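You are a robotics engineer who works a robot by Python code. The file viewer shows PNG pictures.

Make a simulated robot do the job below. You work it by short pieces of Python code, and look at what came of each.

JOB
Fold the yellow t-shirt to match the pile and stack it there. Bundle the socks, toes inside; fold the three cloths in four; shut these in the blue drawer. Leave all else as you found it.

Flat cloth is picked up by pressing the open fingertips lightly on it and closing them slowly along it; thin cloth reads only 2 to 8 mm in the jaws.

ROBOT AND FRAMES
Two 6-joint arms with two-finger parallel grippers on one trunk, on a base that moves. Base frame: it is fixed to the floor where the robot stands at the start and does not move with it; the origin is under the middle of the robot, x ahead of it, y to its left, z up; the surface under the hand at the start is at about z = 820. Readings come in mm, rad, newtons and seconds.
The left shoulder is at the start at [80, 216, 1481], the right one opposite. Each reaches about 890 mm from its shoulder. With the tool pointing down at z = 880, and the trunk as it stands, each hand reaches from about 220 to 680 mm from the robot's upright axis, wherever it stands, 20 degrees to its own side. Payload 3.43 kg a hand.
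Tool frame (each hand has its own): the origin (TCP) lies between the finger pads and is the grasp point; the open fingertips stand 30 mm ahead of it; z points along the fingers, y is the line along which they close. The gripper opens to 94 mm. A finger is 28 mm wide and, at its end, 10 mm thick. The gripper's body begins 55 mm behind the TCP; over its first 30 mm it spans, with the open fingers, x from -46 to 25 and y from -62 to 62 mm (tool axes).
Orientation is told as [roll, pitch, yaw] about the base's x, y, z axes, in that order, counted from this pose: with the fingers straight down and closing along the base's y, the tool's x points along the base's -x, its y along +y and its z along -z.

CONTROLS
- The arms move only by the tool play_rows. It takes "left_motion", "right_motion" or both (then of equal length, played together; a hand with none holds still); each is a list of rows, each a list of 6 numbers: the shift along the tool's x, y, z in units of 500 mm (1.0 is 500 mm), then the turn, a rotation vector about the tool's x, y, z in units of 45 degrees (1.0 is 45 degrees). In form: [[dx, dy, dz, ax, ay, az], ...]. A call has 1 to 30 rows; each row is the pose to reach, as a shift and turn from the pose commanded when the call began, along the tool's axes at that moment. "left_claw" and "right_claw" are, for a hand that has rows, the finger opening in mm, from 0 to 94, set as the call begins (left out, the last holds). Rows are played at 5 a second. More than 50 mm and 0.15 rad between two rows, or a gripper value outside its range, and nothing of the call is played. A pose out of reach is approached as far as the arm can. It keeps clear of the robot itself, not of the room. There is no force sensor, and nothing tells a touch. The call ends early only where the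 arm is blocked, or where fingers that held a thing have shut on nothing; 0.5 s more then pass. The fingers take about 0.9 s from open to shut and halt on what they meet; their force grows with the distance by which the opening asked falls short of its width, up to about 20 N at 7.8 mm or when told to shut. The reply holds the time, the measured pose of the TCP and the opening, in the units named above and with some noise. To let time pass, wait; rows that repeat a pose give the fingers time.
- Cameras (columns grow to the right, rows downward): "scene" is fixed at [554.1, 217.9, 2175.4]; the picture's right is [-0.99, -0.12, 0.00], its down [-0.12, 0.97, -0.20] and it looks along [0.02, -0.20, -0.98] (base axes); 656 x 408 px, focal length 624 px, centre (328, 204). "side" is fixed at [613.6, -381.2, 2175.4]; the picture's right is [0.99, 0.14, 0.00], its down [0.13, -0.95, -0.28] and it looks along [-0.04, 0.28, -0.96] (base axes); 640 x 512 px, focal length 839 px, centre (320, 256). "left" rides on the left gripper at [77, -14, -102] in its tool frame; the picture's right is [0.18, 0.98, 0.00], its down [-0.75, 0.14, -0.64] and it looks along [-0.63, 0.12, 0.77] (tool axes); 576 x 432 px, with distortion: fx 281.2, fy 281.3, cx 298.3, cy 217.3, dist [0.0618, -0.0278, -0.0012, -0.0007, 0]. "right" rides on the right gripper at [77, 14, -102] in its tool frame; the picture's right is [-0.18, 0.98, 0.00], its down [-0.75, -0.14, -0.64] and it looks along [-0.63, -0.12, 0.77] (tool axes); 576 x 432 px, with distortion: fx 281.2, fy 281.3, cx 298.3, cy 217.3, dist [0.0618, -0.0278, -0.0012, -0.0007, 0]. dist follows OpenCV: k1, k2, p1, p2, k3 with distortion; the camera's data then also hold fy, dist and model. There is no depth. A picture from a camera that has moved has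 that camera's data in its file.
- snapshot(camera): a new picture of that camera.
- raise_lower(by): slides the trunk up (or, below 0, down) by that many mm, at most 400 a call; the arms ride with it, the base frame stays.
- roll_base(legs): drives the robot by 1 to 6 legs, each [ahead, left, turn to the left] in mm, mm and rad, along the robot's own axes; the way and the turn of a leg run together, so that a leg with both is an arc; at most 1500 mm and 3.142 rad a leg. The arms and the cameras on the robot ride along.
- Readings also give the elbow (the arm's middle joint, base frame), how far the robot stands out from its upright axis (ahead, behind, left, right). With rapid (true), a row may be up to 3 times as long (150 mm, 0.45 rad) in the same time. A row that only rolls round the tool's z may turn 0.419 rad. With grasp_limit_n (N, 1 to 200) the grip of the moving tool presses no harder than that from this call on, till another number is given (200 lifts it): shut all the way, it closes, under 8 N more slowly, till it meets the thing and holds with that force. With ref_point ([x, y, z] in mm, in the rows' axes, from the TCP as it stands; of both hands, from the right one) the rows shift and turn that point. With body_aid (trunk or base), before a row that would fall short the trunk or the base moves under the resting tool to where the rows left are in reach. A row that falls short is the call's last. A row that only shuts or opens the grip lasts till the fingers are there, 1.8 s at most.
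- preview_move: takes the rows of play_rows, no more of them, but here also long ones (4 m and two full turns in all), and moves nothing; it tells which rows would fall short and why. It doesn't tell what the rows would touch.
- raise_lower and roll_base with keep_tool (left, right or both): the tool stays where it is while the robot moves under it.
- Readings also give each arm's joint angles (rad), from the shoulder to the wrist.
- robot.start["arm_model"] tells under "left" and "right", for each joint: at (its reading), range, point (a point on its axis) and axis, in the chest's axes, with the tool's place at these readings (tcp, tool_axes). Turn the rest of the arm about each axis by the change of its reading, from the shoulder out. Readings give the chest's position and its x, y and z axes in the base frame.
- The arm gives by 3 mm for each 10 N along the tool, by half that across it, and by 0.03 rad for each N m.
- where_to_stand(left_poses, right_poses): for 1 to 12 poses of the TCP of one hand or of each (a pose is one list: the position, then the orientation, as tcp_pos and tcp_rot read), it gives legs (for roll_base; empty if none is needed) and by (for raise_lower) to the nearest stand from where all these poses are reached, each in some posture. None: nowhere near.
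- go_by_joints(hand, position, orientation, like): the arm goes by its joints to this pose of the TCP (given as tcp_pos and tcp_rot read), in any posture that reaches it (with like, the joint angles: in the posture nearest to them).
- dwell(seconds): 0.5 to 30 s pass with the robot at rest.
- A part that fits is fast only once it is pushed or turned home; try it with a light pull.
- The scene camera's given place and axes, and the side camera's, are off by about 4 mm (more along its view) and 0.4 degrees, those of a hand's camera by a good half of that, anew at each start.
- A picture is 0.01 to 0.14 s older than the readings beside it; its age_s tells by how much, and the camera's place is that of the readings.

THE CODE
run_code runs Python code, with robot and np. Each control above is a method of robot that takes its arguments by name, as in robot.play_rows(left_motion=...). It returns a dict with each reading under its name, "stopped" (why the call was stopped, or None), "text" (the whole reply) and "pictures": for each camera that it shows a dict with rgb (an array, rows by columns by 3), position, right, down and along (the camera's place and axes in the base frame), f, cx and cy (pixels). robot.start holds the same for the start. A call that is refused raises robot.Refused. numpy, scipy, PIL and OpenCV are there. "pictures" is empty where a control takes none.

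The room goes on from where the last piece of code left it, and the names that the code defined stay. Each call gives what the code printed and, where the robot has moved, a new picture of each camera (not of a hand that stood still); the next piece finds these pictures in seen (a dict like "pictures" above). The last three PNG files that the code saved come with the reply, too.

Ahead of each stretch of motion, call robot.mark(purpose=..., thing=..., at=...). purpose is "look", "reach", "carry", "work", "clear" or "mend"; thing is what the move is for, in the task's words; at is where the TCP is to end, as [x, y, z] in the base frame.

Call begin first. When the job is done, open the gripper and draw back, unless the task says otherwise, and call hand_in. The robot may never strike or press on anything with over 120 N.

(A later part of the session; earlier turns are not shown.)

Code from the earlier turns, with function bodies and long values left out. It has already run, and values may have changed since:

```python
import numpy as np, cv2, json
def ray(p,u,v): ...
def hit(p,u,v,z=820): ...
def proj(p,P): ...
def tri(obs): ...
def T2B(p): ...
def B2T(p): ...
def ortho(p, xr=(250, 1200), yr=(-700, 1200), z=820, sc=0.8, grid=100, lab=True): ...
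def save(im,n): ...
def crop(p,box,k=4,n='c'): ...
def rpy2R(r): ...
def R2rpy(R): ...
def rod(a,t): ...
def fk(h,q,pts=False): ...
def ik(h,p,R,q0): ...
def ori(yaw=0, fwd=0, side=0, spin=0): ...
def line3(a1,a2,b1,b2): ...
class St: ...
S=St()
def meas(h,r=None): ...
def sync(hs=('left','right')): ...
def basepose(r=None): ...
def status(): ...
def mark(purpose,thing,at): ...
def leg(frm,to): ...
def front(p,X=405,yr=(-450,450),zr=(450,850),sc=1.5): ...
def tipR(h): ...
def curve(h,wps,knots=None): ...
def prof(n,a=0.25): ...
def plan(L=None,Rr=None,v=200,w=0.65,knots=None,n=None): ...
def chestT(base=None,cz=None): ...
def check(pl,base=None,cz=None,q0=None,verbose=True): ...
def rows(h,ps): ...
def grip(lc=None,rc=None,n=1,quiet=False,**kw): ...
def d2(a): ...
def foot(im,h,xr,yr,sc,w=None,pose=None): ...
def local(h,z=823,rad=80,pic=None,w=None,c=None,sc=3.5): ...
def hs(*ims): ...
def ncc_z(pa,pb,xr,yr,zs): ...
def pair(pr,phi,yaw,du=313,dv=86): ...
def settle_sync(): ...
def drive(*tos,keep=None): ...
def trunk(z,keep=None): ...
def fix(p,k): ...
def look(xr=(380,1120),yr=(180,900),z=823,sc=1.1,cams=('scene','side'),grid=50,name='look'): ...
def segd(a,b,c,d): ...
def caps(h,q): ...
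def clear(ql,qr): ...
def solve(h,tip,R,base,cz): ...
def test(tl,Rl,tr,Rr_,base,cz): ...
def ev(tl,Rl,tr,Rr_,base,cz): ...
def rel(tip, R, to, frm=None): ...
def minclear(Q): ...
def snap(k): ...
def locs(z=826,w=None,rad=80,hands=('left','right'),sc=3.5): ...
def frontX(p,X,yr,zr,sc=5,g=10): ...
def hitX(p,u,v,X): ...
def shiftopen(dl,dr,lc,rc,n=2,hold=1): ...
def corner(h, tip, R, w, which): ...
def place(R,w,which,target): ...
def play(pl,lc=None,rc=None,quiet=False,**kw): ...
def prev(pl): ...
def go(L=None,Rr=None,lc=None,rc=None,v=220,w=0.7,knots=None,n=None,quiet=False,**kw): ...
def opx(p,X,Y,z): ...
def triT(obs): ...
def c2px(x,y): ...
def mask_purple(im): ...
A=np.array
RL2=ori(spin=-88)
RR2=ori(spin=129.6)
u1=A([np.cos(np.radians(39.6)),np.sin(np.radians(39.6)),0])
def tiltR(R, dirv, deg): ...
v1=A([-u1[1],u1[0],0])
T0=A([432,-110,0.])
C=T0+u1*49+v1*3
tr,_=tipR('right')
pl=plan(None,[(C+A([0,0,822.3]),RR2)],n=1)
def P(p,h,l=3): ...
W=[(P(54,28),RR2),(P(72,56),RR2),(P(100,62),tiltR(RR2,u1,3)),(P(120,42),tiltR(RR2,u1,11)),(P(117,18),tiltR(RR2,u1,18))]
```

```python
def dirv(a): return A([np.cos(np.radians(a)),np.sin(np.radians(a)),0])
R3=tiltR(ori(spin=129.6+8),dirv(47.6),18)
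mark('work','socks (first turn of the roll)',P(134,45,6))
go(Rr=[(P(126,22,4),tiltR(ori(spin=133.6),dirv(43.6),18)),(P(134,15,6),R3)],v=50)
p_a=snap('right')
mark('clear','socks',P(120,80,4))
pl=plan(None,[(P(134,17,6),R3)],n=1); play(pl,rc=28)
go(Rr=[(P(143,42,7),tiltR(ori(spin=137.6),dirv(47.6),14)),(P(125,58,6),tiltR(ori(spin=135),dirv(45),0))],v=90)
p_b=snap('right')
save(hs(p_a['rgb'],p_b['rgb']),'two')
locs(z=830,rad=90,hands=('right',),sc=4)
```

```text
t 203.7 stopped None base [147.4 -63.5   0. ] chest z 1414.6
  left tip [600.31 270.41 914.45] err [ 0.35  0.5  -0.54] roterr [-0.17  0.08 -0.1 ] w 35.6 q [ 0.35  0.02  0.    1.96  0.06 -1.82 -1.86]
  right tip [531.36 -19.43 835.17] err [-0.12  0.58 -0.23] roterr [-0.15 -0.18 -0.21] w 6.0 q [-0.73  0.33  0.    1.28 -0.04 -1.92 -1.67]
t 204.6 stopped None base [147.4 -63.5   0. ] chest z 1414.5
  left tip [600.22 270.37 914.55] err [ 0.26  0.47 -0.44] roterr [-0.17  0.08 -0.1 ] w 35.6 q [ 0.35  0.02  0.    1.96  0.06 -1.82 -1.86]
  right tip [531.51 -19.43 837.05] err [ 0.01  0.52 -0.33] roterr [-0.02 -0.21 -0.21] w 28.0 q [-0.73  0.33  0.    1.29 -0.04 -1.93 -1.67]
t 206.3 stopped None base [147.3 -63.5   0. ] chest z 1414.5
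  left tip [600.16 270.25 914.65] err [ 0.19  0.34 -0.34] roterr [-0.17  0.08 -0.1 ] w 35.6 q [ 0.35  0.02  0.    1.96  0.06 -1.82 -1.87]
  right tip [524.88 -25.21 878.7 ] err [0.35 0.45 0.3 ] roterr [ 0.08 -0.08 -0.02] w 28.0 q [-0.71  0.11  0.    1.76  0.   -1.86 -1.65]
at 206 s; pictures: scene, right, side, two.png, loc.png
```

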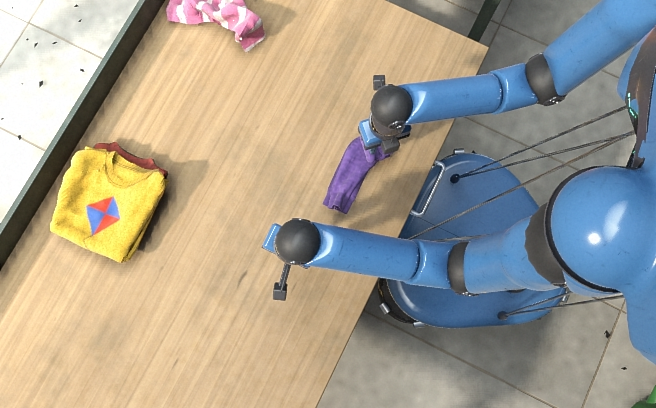

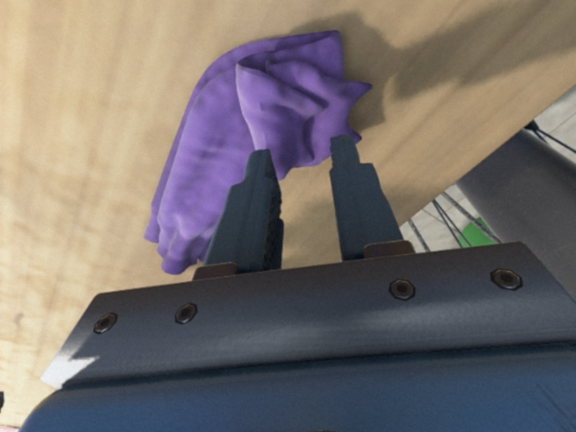

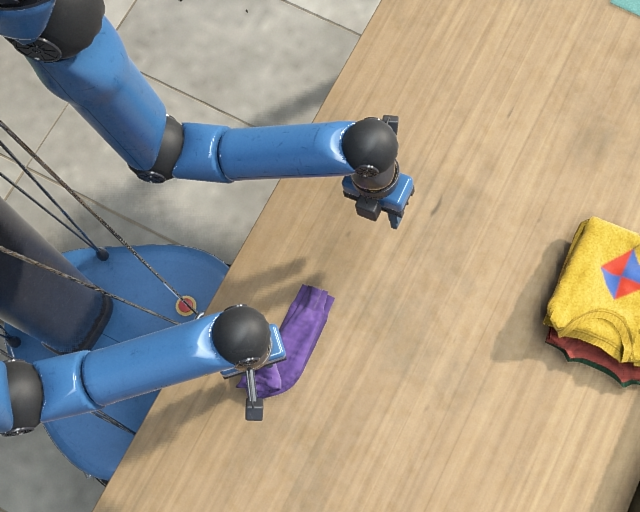

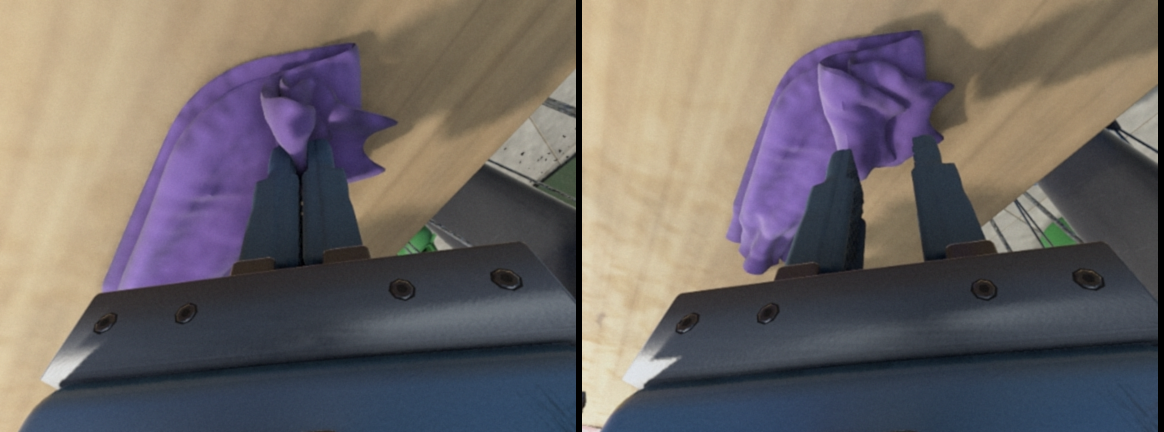

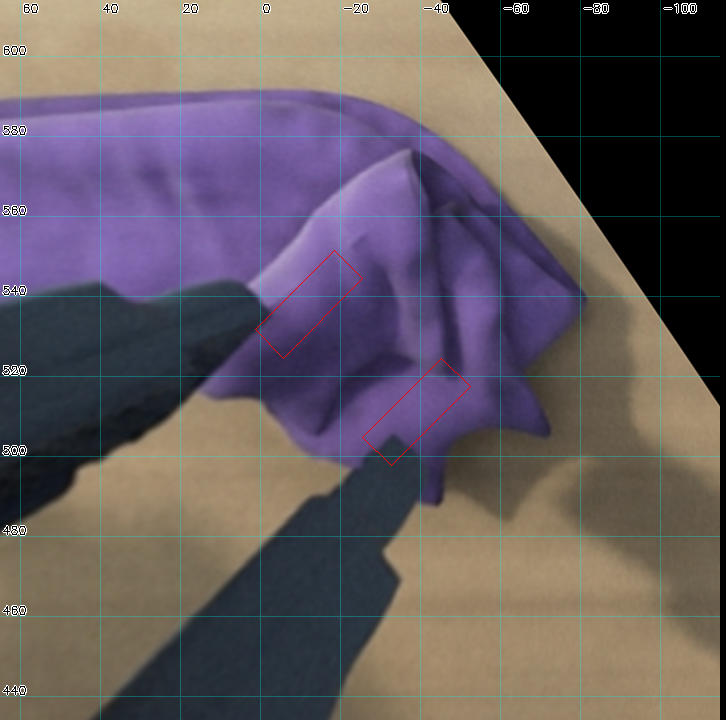

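```python
n2=dirv(44.4); RB=tiltR(ori(spin=134.4),n2,-14)
CB=A([517.5,-51,828.5])
mark('reach','socks (folded edge)',CB+A([0,0,30]))
go(Rr=[(CB-n2*3+A([0,0,28]),RB),(CB,RB)],rc=46,v=70)
crop(snap('right'),(150,20,450,245),3,'c')
```

```text
t 208.4 stopped None base [147.4 -63.5   0. ] chest z 1414.6
  left tip [600.16 270.25 914.65] err [ 0.19  0.34 -0.34] roterr [-0.17  0.08 -0.1 ] w 35.6 q [ 0.35  0.02  0.    1.96  0.06 -1.82 -1.86]
  right tip [517.95 -51.   828.6 ] err [ 0.47 -0.1   0.09] roterr [0.15 0.01 0.18] w 46.0 q [-0.65 -0.12  0.    1.83  0.03 -1.46 -1.7 ]
at 208 s; pictures: scene, right, side, c.png
```

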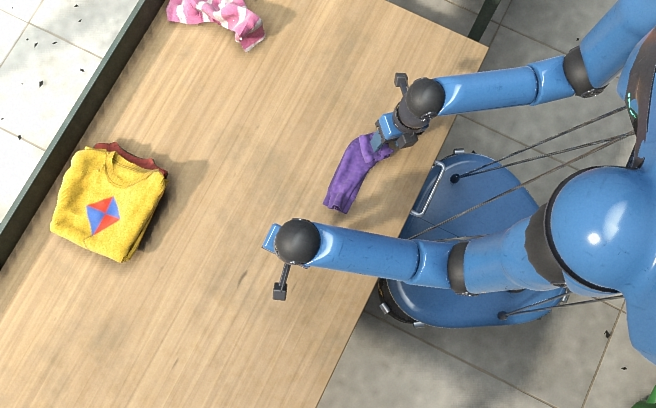

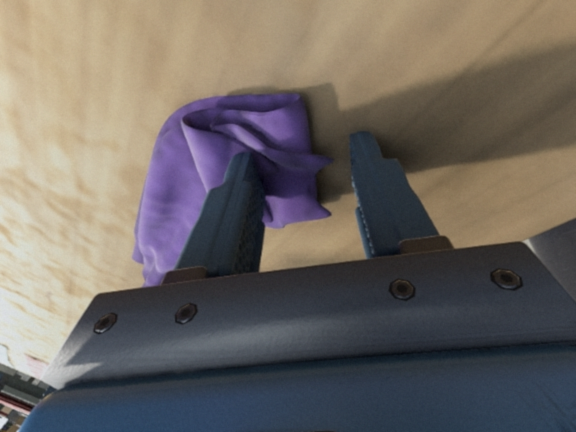

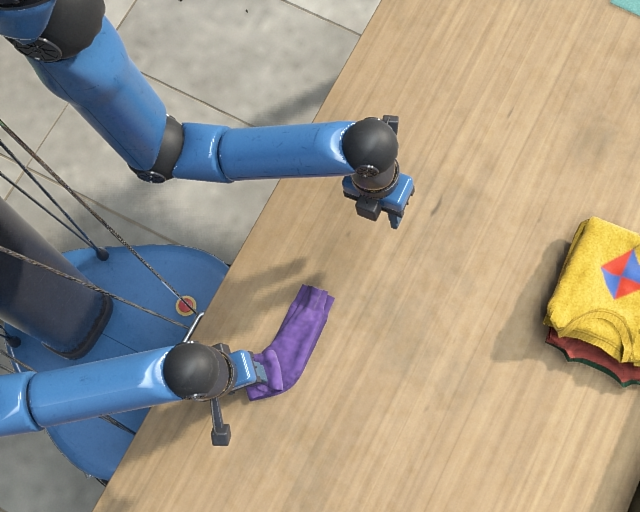

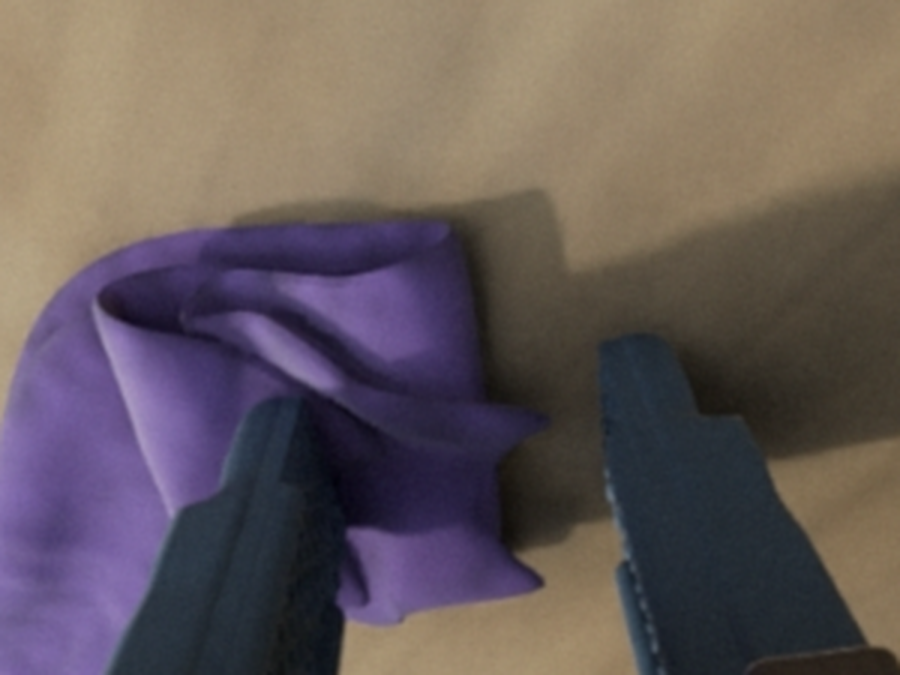

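```python
pl=plan(None,[(CB+n2*3+A([0,0,-2.2]),RB)],n=8)
play(pl,rc=0,grasp_limit_n=7.8)
print(S.r['right_opening'] if 'right_opening' in S.r else [k for k in S.r])
```

```text
t 212.8 stopped None base [147.4 -63.5  -0. ] chest z 1414.6
  left tip [599.78 270.11 914.75] err [-0.18  0.21 -0.24] roterr [-0.17  0.08 -0.1 ] w 35.6 q [ 0.35  0.02  0.    1.96  0.06 -1.82 -1.86]
  right tip [519.03 -49.38 828.8 ] err [-0.69 -0.47  2.49] roterr [-0.02 -0.15  0.01] w 4.4 q [-0.65 -0.12  0.    1.82  0.03 -1.46 -1.69]
['stopped', 'text', 'clock', 'left_tcp_pos', 'left_tcp_rot', 'left_grip_width', 'left_joint angles', 'left_elbow', 'right_tcp_pos', 'right_tcp_rot', 'right_grip_width', 'right_joint angles', 'right_elbow', "right joints allow a turn about the tool's z of", 'trunk travel left (down, up)', 'robot x, y, heading', 'stands out', 'chest position', 'chest axes', 'pictures']
at 213 s; pictures: scene, right, side
```

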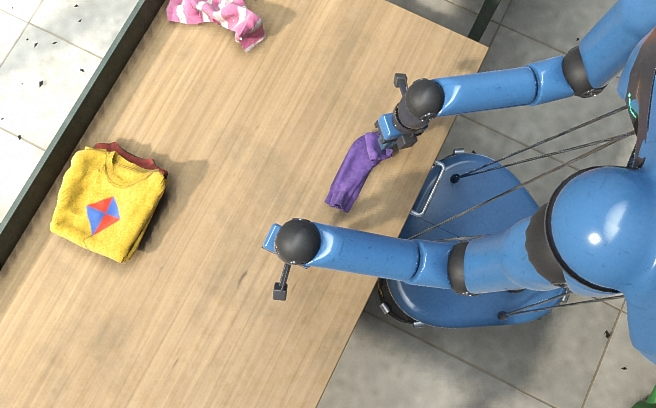

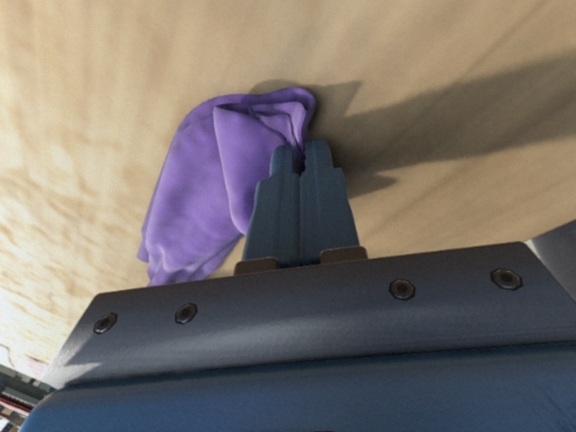

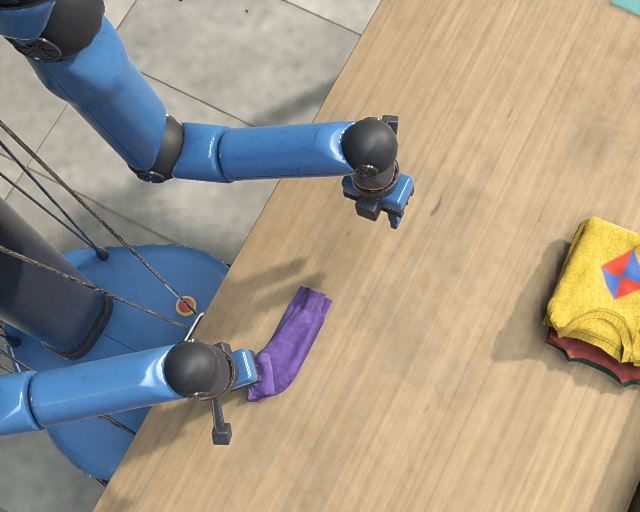

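```python
p=snap('right')
im=p['rgb'].astype(float); im=np.clip((im/255)**0.7*255,0,255).astype(np.uint8)
q=dict(p); q['rgb']=im
crop(q,(190,60,400,220),5,'c')
look((440,640),(-120,170),z=826,sc=2.4,grid=20,name='a')
```

```text
at 213 s; pictures: c.png, a.png
```

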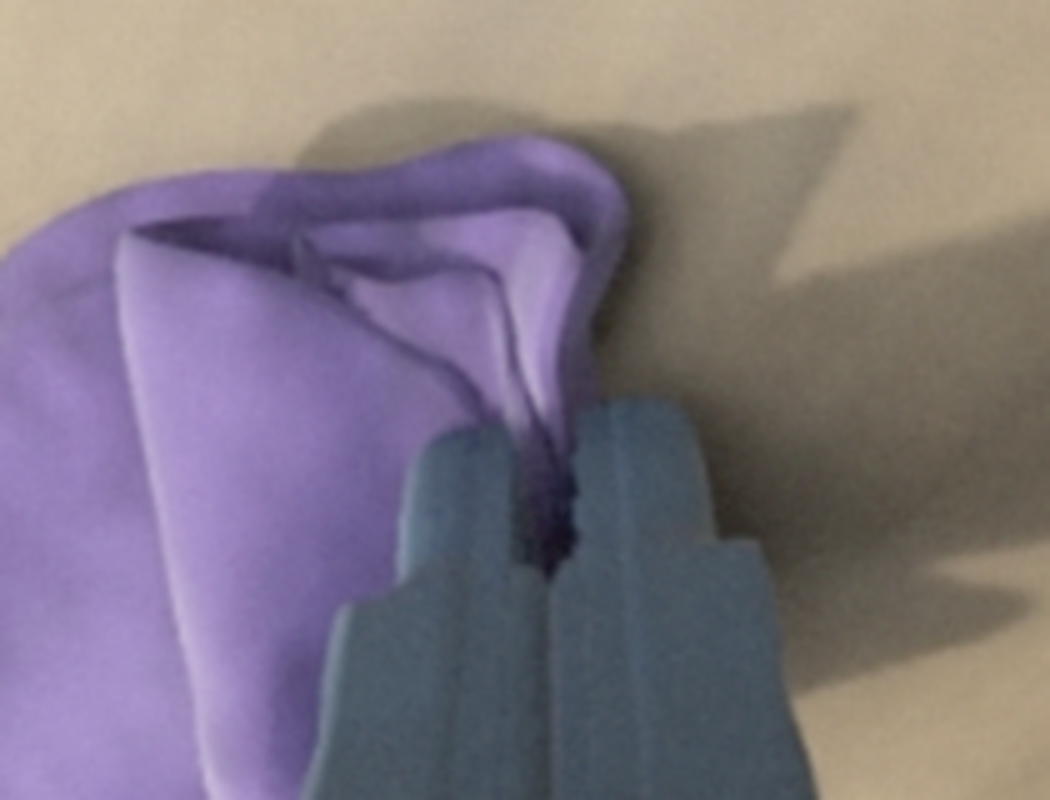

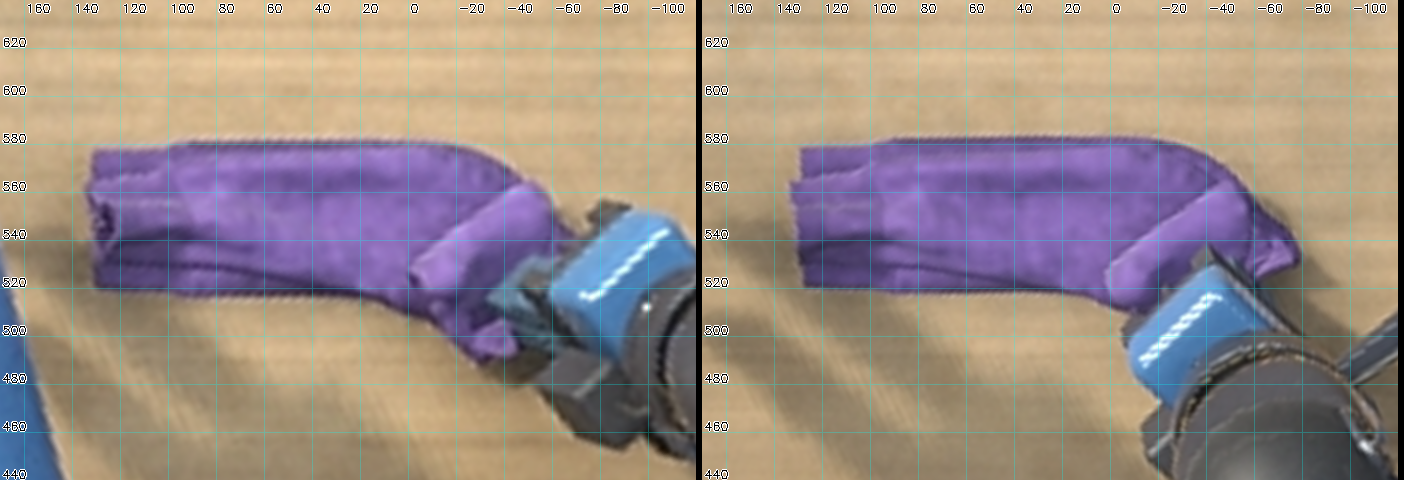

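```python
def H(x,y,h): return A([x,y,820.4+h])
def RS(a,t): return tiltR(ori(spin=90+a),dirv(a),t)
W1=[(H(521,-46,28),RS(45,-10)),(H(533,-28,52),RS(58,-2))]
W2=[(H(545,4,55),RS(77,7)),(H(549,31,37),RS(88,16)),(H(549,33,22),RS(90,20))]
ok,Q=check(plan(None,W1+W2,v=100)); print(ok,minclear(Q))
mark('work','socks (second turn of the roll)',W2[-1][0]+A([0,0,30]))
go(Rr=W1,rc=0,v=90,grasp_limit_n=200)
p=snap('right')
q=dict(p); q['rgb']=np.clip((p['rgb']/255)**0.7*255,0,255).astype(np.uint8)
crop(q,(130,20,430,245),3,'c')
look((440,640),(-120,170),z=826,sc=2.4,grid=20,name='a')
```

```text
right n 11 maxerr 0.0 bad [] 
   qmin [-0.88 -0.09  0.    1.11 -0.23 -1.9  -2.29] qmax [-0.65  0.45  0.    1.83  0.03 -1.53 -1.7 ] maxstep 0.14
Traceback (most recent call last):
  File "code100", line 6, in <module>
    ok,Q=check(plan(None,W1+W2,v=100)); print(ok,minclear(Q))
                                                 ~~~~~~~~^^^
  File "code28", line 7, in minclear
    c=[clear(a,b) for a,b in zip(Q['left'],Q['right'])]; i=int(np.argmin([x[0] for x in c])); return i,c[i]
                                 ~^^^^^^^^
KeyError: 'left'
at 213 s; pictures: none, as the robot has not moved
```

```python
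def chk(L=None,Rr=None,**kw):
    if L is None: L=[tipR('left')]
    if Rr is None: Rr=[tipR('right')]
    ok,Q=check(plan(L,Rr,**kw)); print(ok,minclear(Q)); return ok
try: chk(None,W1+W2,v=100)
except Exception as e: print('chk',e)
mark('work','socks (second turn of the roll)',W2[-1][0]+A([0,0,30]))
go(Rr=W1,rc=0,v=90,grasp_limit_n=200)
def bright(cam,box=(130,20,430,245),k=3,g=0.7,n='c'):
    p=snap(cam); q=dict(p); q['rgb']=np.clip((p['rgb']/255)**g*255,0,255).astype(np.uint8); crop(q,box,k,n)
bright('right')
look((440,640),(-120,170),z=826,sc=2.4,grid=20,name='a')
```

```text
left n 11 maxerr 0.0 bad [] 
   qmin [ 0.34  0.03  0.    1.96  0.06 -1.82 -1.86] qmax [ 0.34  0.03  0.    1.96  0.06 -1.82 -1.86] maxstep 0.00
right n 11 maxerr 0.0 bad [] 
   qmin [-0.88 -0.09  0.    1.11 -0.23 -1.9  -2.29] qmax [-0.65  0.45  0.    1.83  0.03 -1.53 -1.7 ] maxstep 0.14
True (10, (np.float64(62.52003567888784), 'hand', 'wrist'))
t 214.6 stopped None base [147.3 -63.5   0. ] chest z 1414.5
  left tip [600.25 270.28 914.55] err [ 0.29  0.38 -0.44] roterr [-0.17  0.08 -0.1 ] w 35.6 q [ 0.35  0.02  0.    1.96  0.06 -1.82 -1.86]
  right tip [533.47 -27.83 872.32] err [ 0.42  0.09 -0.08] roterr [ 0.15 -0.09 -0.07] w 3.6 q [-0.69  0.09  0.    1.75  0.01 -1.81 -1.89]
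at 215 s; pictures: scene, right, side, c.png, a.png
```

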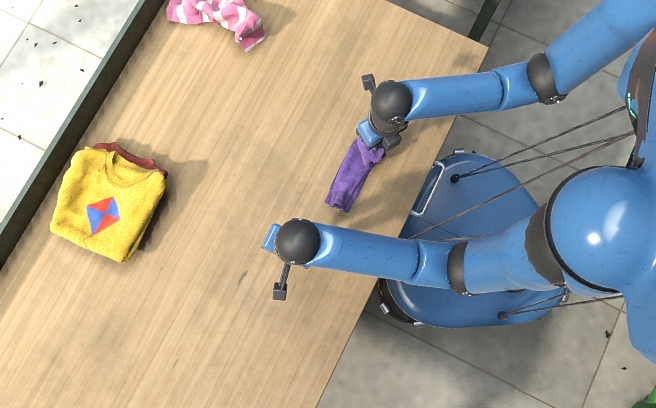

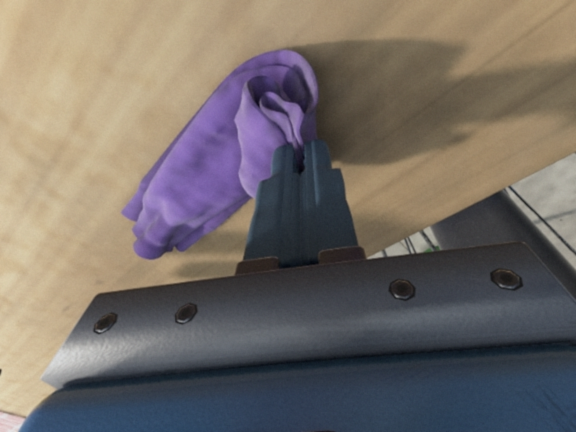

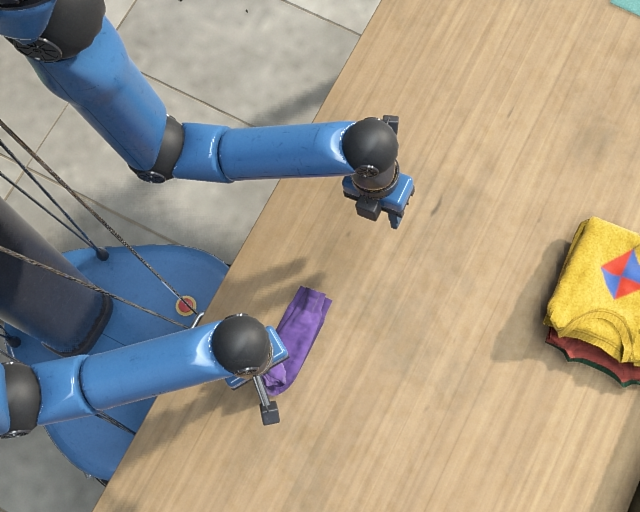

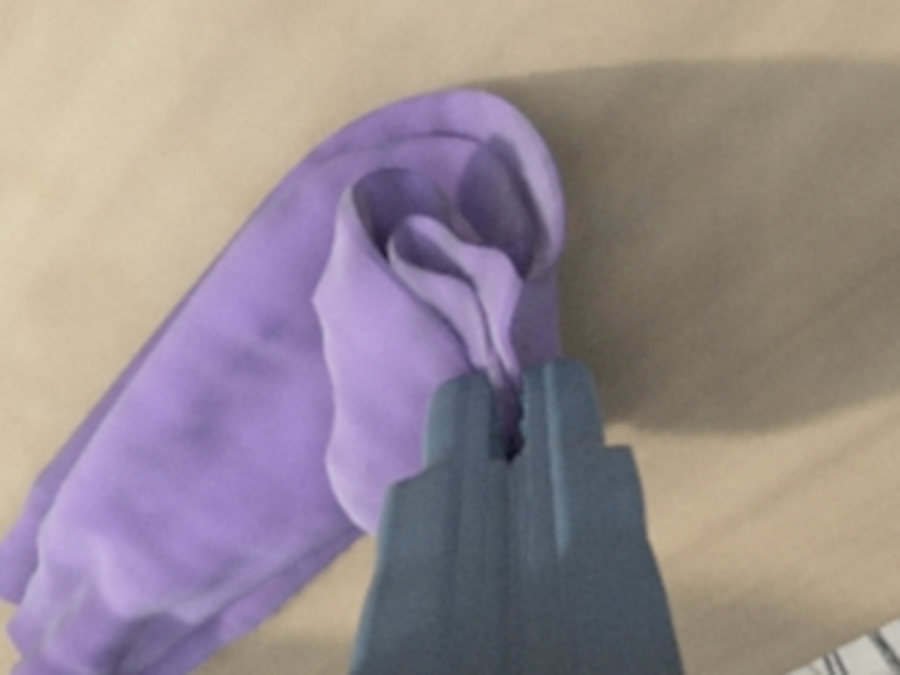

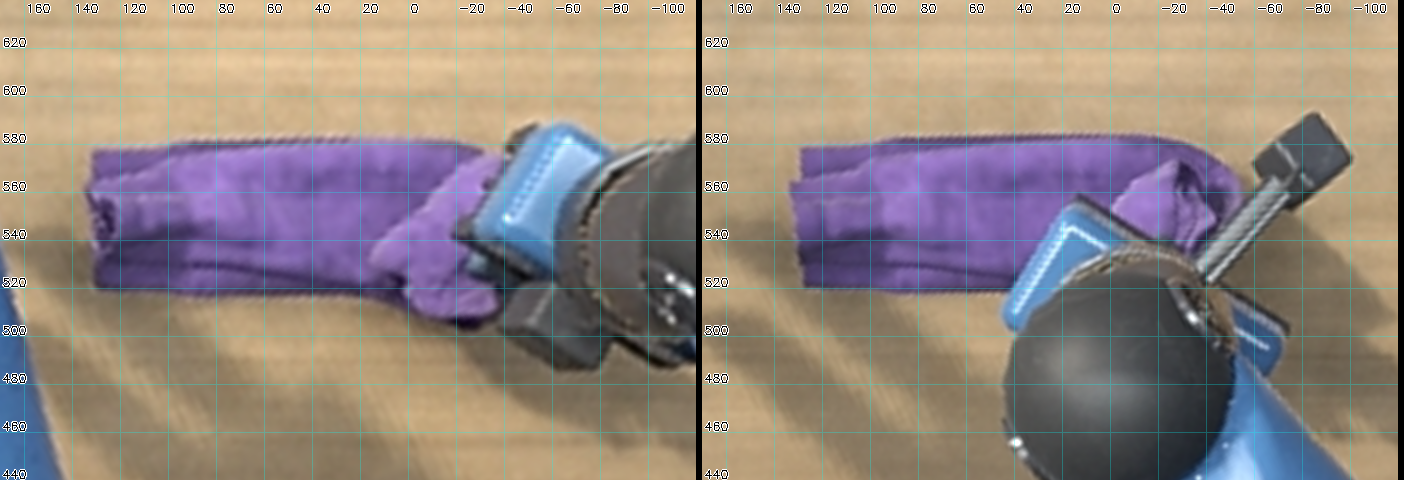

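```python
go(Rr=W2,v=80)
bright('right')
look((440,640),(-120,170),z=826,sc=2.4,grid=20,name='a')
```

```text
t 216.9 stopped None base [147.4 -63.5   0. ] chest z 1414.6
  left tip [600.22 270.37 914.45] err [ 0.26  0.47 -0.54] roterr [-0.17  0.08 -0.1 ] w 35.6 q [ 0.35  0.02  0.    1.96  0.06 -1.82 -1.86]
  right tip [549.61  32.35 842.41] err [ 0.5  -0.65  0.01] roterr [ 0.   -0.23  0.01] w 3.6 q [-0.89  0.45  0.    1.12 -0.23 -1.83 -2.28]
at 217 s; pictures: scene, right, side, c.png, a.png
```

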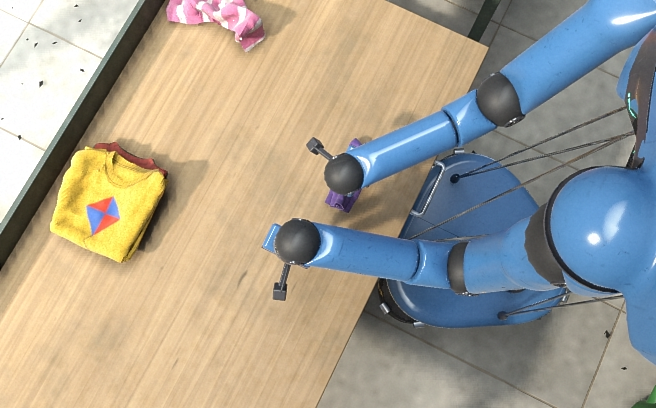

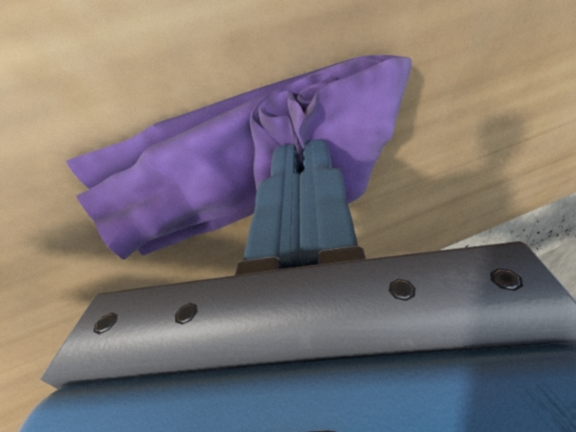

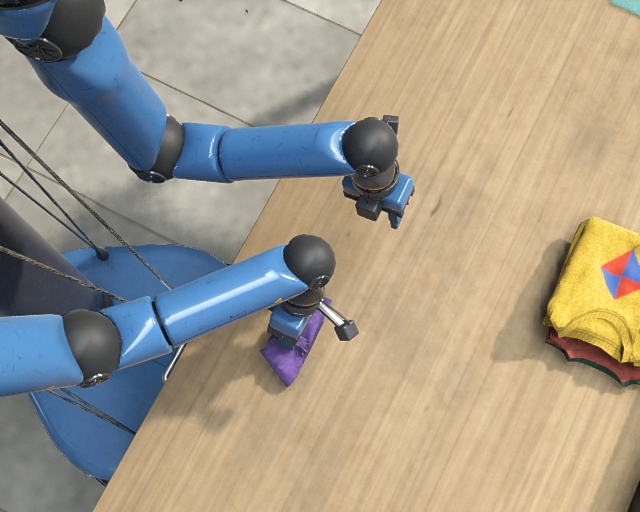

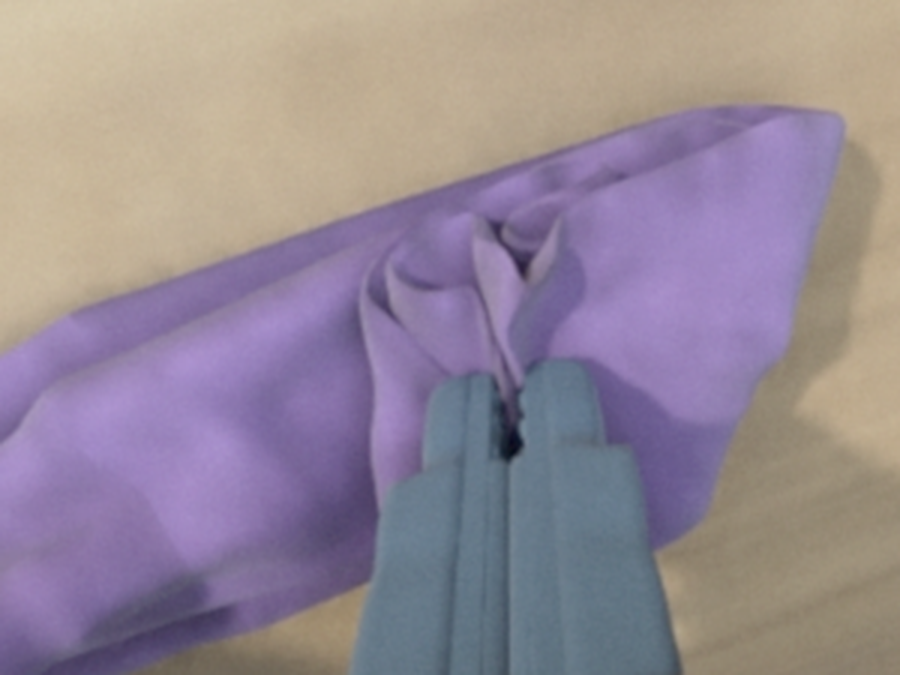

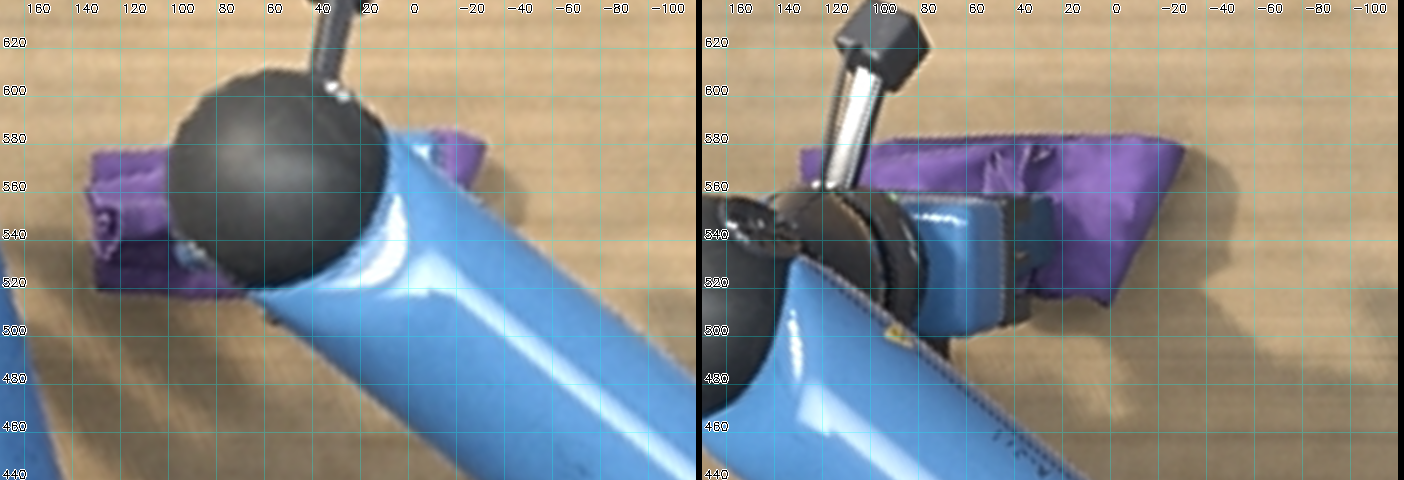

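```python
W3=[(H(549,42,27),RS(90,24)),(H(549,53,20),RS(90,28))]
Lw=[(A([600,400,925.]),ori(fwd=12,spin=-75))]
if chk(Lw,W3,v=110):
    mark('work','socks (second turn of the roll)',W3[-1][0]+A([0,0,27]))
    go(Lw,W3,v=120)
    bright('right')
    look((440,640),(-120,170),z=826,sc=2.4,grid=20,name='a')
```

```text
left n 8 maxerr 0.0 bad [] 
   qmin [ 0.36  0.03  0.    1.79  0.06 -1.82 -1.92] qmax [ 0.65  0.18  0.    1.95  0.13 -1.8  -1.86] maxstep 0.05
right n 8 maxerr 0.0 bad [] 
   qmin [-0.94  0.46  0.    0.76 -0.29 -1.84 -2.28] qmax [-0.89  0.62  0.    1.1  -0.23 -1.78 -2.2 ] maxstep 0.07
True (0, (np.float64(66.174520327052), 'fore', 'wrist'))
t 219.0 stopped None base [147.4 -63.5   0. ] chest z 1414.6
  left tip [599.41 400.61 924.86] err [-0.59  0.78 -0.14] roterr [-0.31  0.01 -0.1 ] w 35.6 q [ 0.66  0.18  0.    1.79  0.14 -1.81 -1.93]
  right tip [549.36  52.36 839.93] err [ 0.36 -0.79 -0.39] roterr [ 0.33 -0.12 -0.21] w 3.2 q [-0.94  0.62  0.    0.78 -0.28 -1.79 -2.2 ]
at 219 s; pictures: scene, right, left, side, c.png, a.png
```

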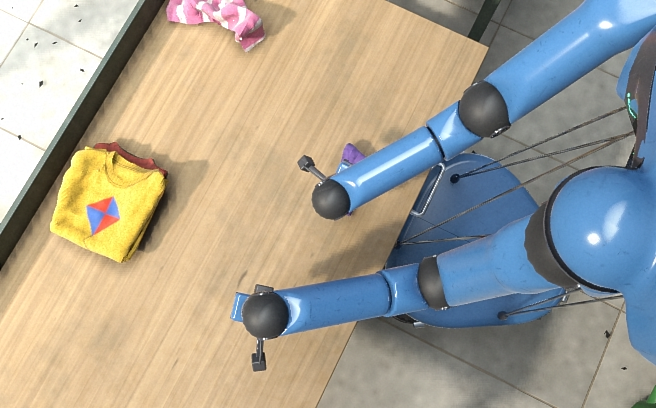

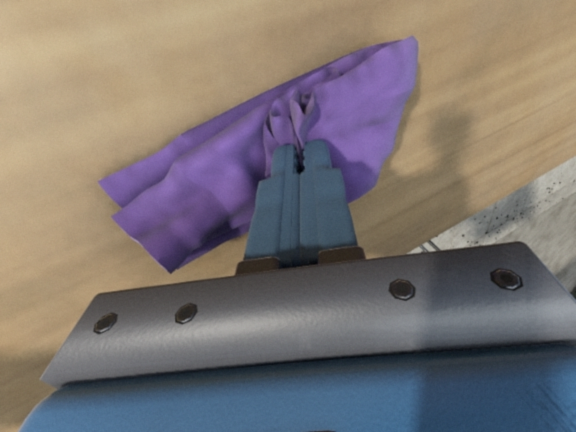

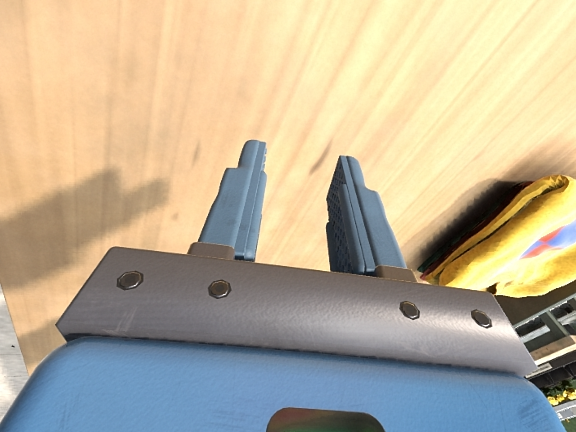

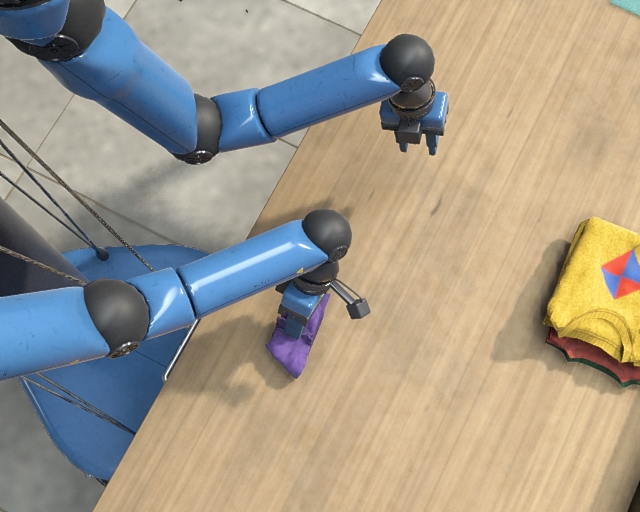

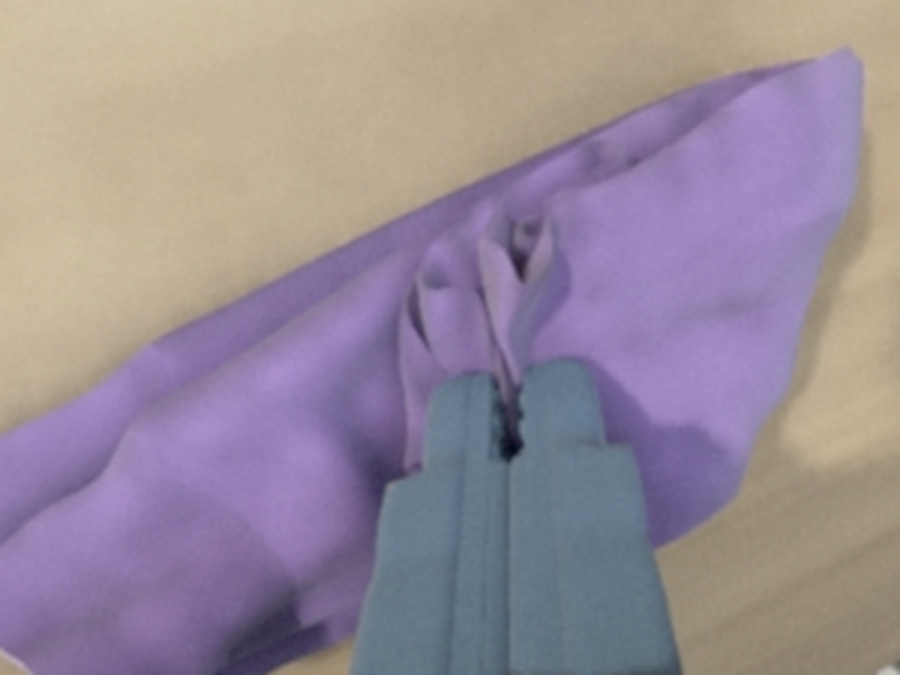

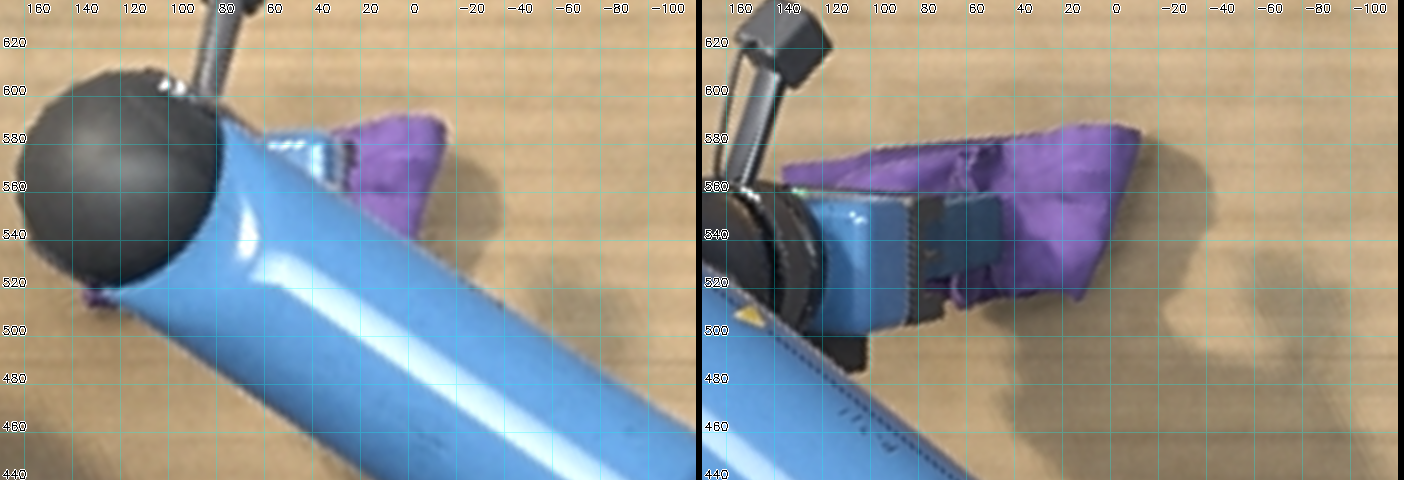

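```python
mark('clear','socks',H(552,25,90))
pl=plan(None,[(H(549,54,21),RS(90,28))],n=1); play(pl,rc=26)
go(Rr=[(H(549,66,46),RS(90,22)),(H(552,30,62),RS(82,-4))],v=100)
bright('right')
locs(z=832,rad=100,hands=('right',),sc=3.5)
```

```text
t 220.0 stopped None base [147.4 -63.5   0. ] chest z 1414.5
  left tip [599.72 400.61 924.46] err [-0.27  0.78 -0.54] roterr [-0.31  0.01 -0.1 ] w 35.6 q [ 0.66  0.18  0.    1.79  0.14 -1.81 -1.93]
  right tip [549.26  53.86 840.76] err [ 0.18 -0.05 -0.69] roterr [-0.19 -0.29 -0.21] w 26.4 q [-0.95  0.62  0.    0.76 -0.29 -1.79 -2.19]
t 222.0 stopped None base [147.3 -63.5   0. ] chest z 1414.6
  left tip [599.69 400.39 924.66] err [-0.3   0.56 -0.34] roterr [-0.31  0.01 -0.1 ] w 35.6 q [ 0.66  0.18  0.    1.79  0.14 -1.81 -1.93]
  right tip [552.3   29.73 882.18] err [ 0.29 -0.33 -0.23] roterr [ 0.12 -0.02  0.11] w 26.4 q [-0.74  0.23  0.    1.6   0.05 -1.78 -2.25]
at 223 s; pictures: scene, right, side, c.png, loc.png
```

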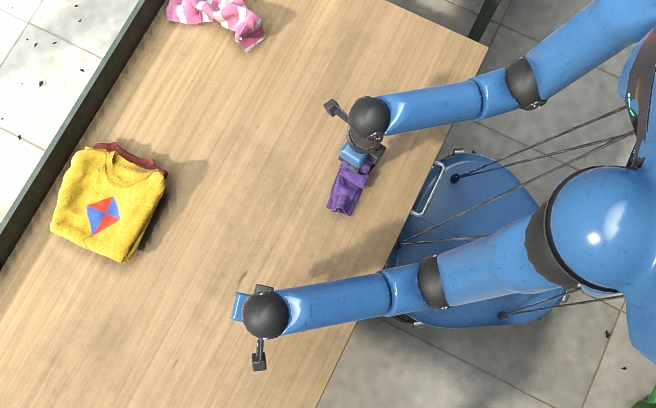

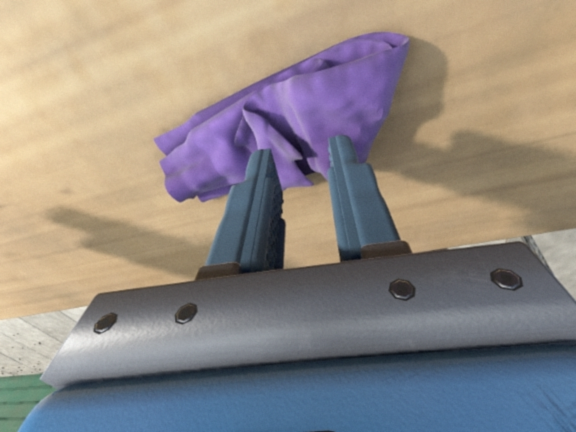

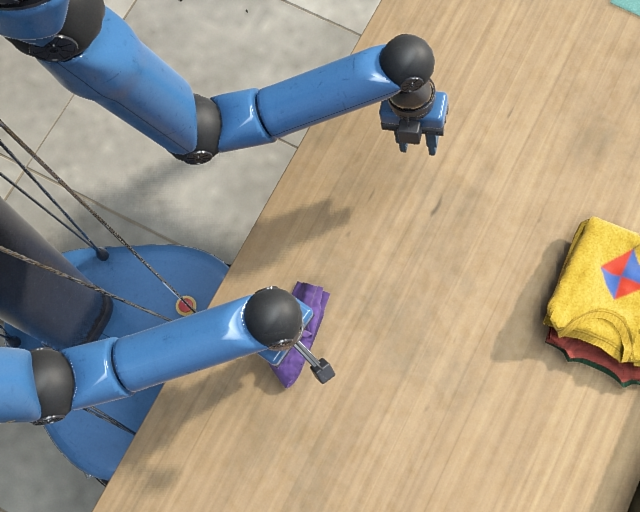

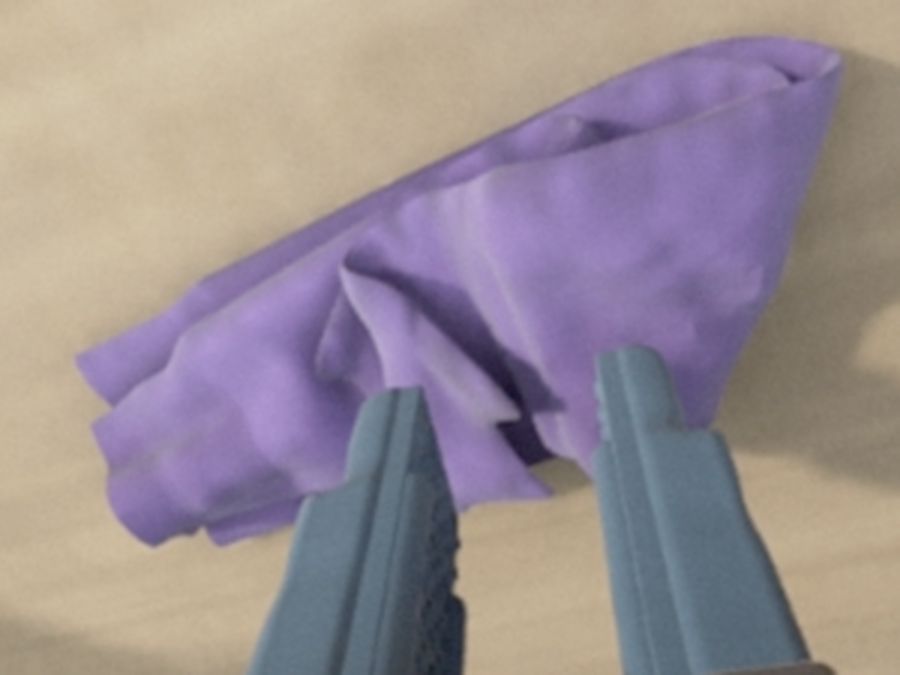

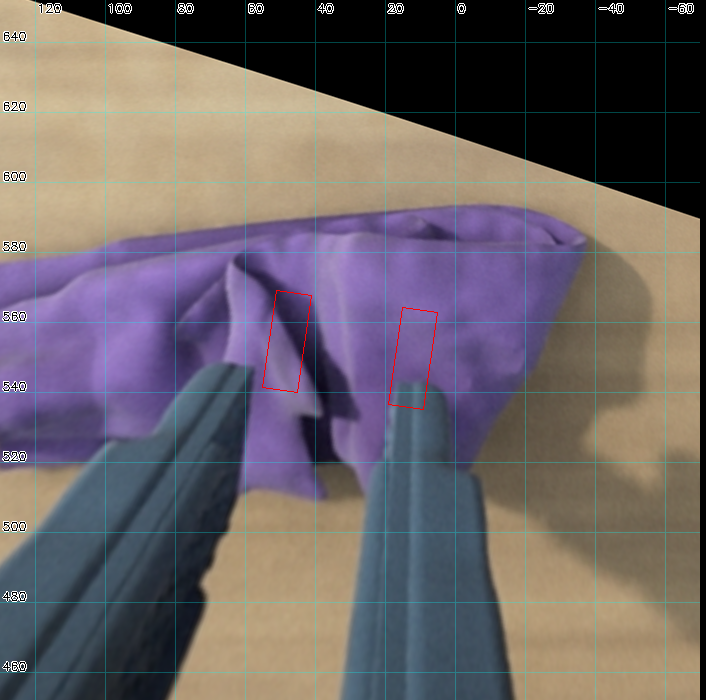

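```python
n3=dirv(64); RC=RS(64,-9)
CC=A([548,-18.5,826.4])+n3*7
mark('reach','socks (heel fold)',CC+A([0,0,30]))
go(Rr=[(CC-n3*2+A([0,0,32]),RC),(CC,RC)],rc=50,v=80)
bright('right',n='c0')
pl=plan(None,[(CC+n3*2+A([0,0,-2.3]),RC)],n=6)
play(pl,rc=0,grasp_limit_n=7.8)
bright('right',box=(190,50,420,222),k=4)
```

```text
t 224.7 stopped None base [147.4 -63.5  -0. ] chest z 1414.6
  left tip [599.53 400.33 924.76] err [-0.49  0.49 -0.24] roterr [-0.29 -0.05 -0.1 ] w 35.6 q [ 0.66  0.18  0.    1.79  0.14 -1.81 -1.93]
  right tip [551.43 -12.61 827.38] err [ 0.21 -0.39  0.97] roterr [-0.03 -0.31  0.12] w 50.4 q [-0.66  0.08  0.    1.62  0.07 -1.55 -2.03]
t 229.1 stopped None base [147.3 -63.5  -0. ] chest z 1414.6
  left tip [599.16 400.2  924.96] err [-0.87  0.36 -0.04] roterr [-0.29 -0.05 -0.1 ] w 35.6 q [ 0.66  0.18  0.    1.79  0.14 -1.81 -1.93]
  right tip [552.98 -10.27 827.89] err [ 1.01 -0.01  3.77] roterr [ 0.3  -0.02 -0.11] w 8.8 q [-0.65  0.09  0.    1.61  0.07 -1.55 -2.03]
at 229 s; pictures: scene, right, side, c0.png, c.png
```

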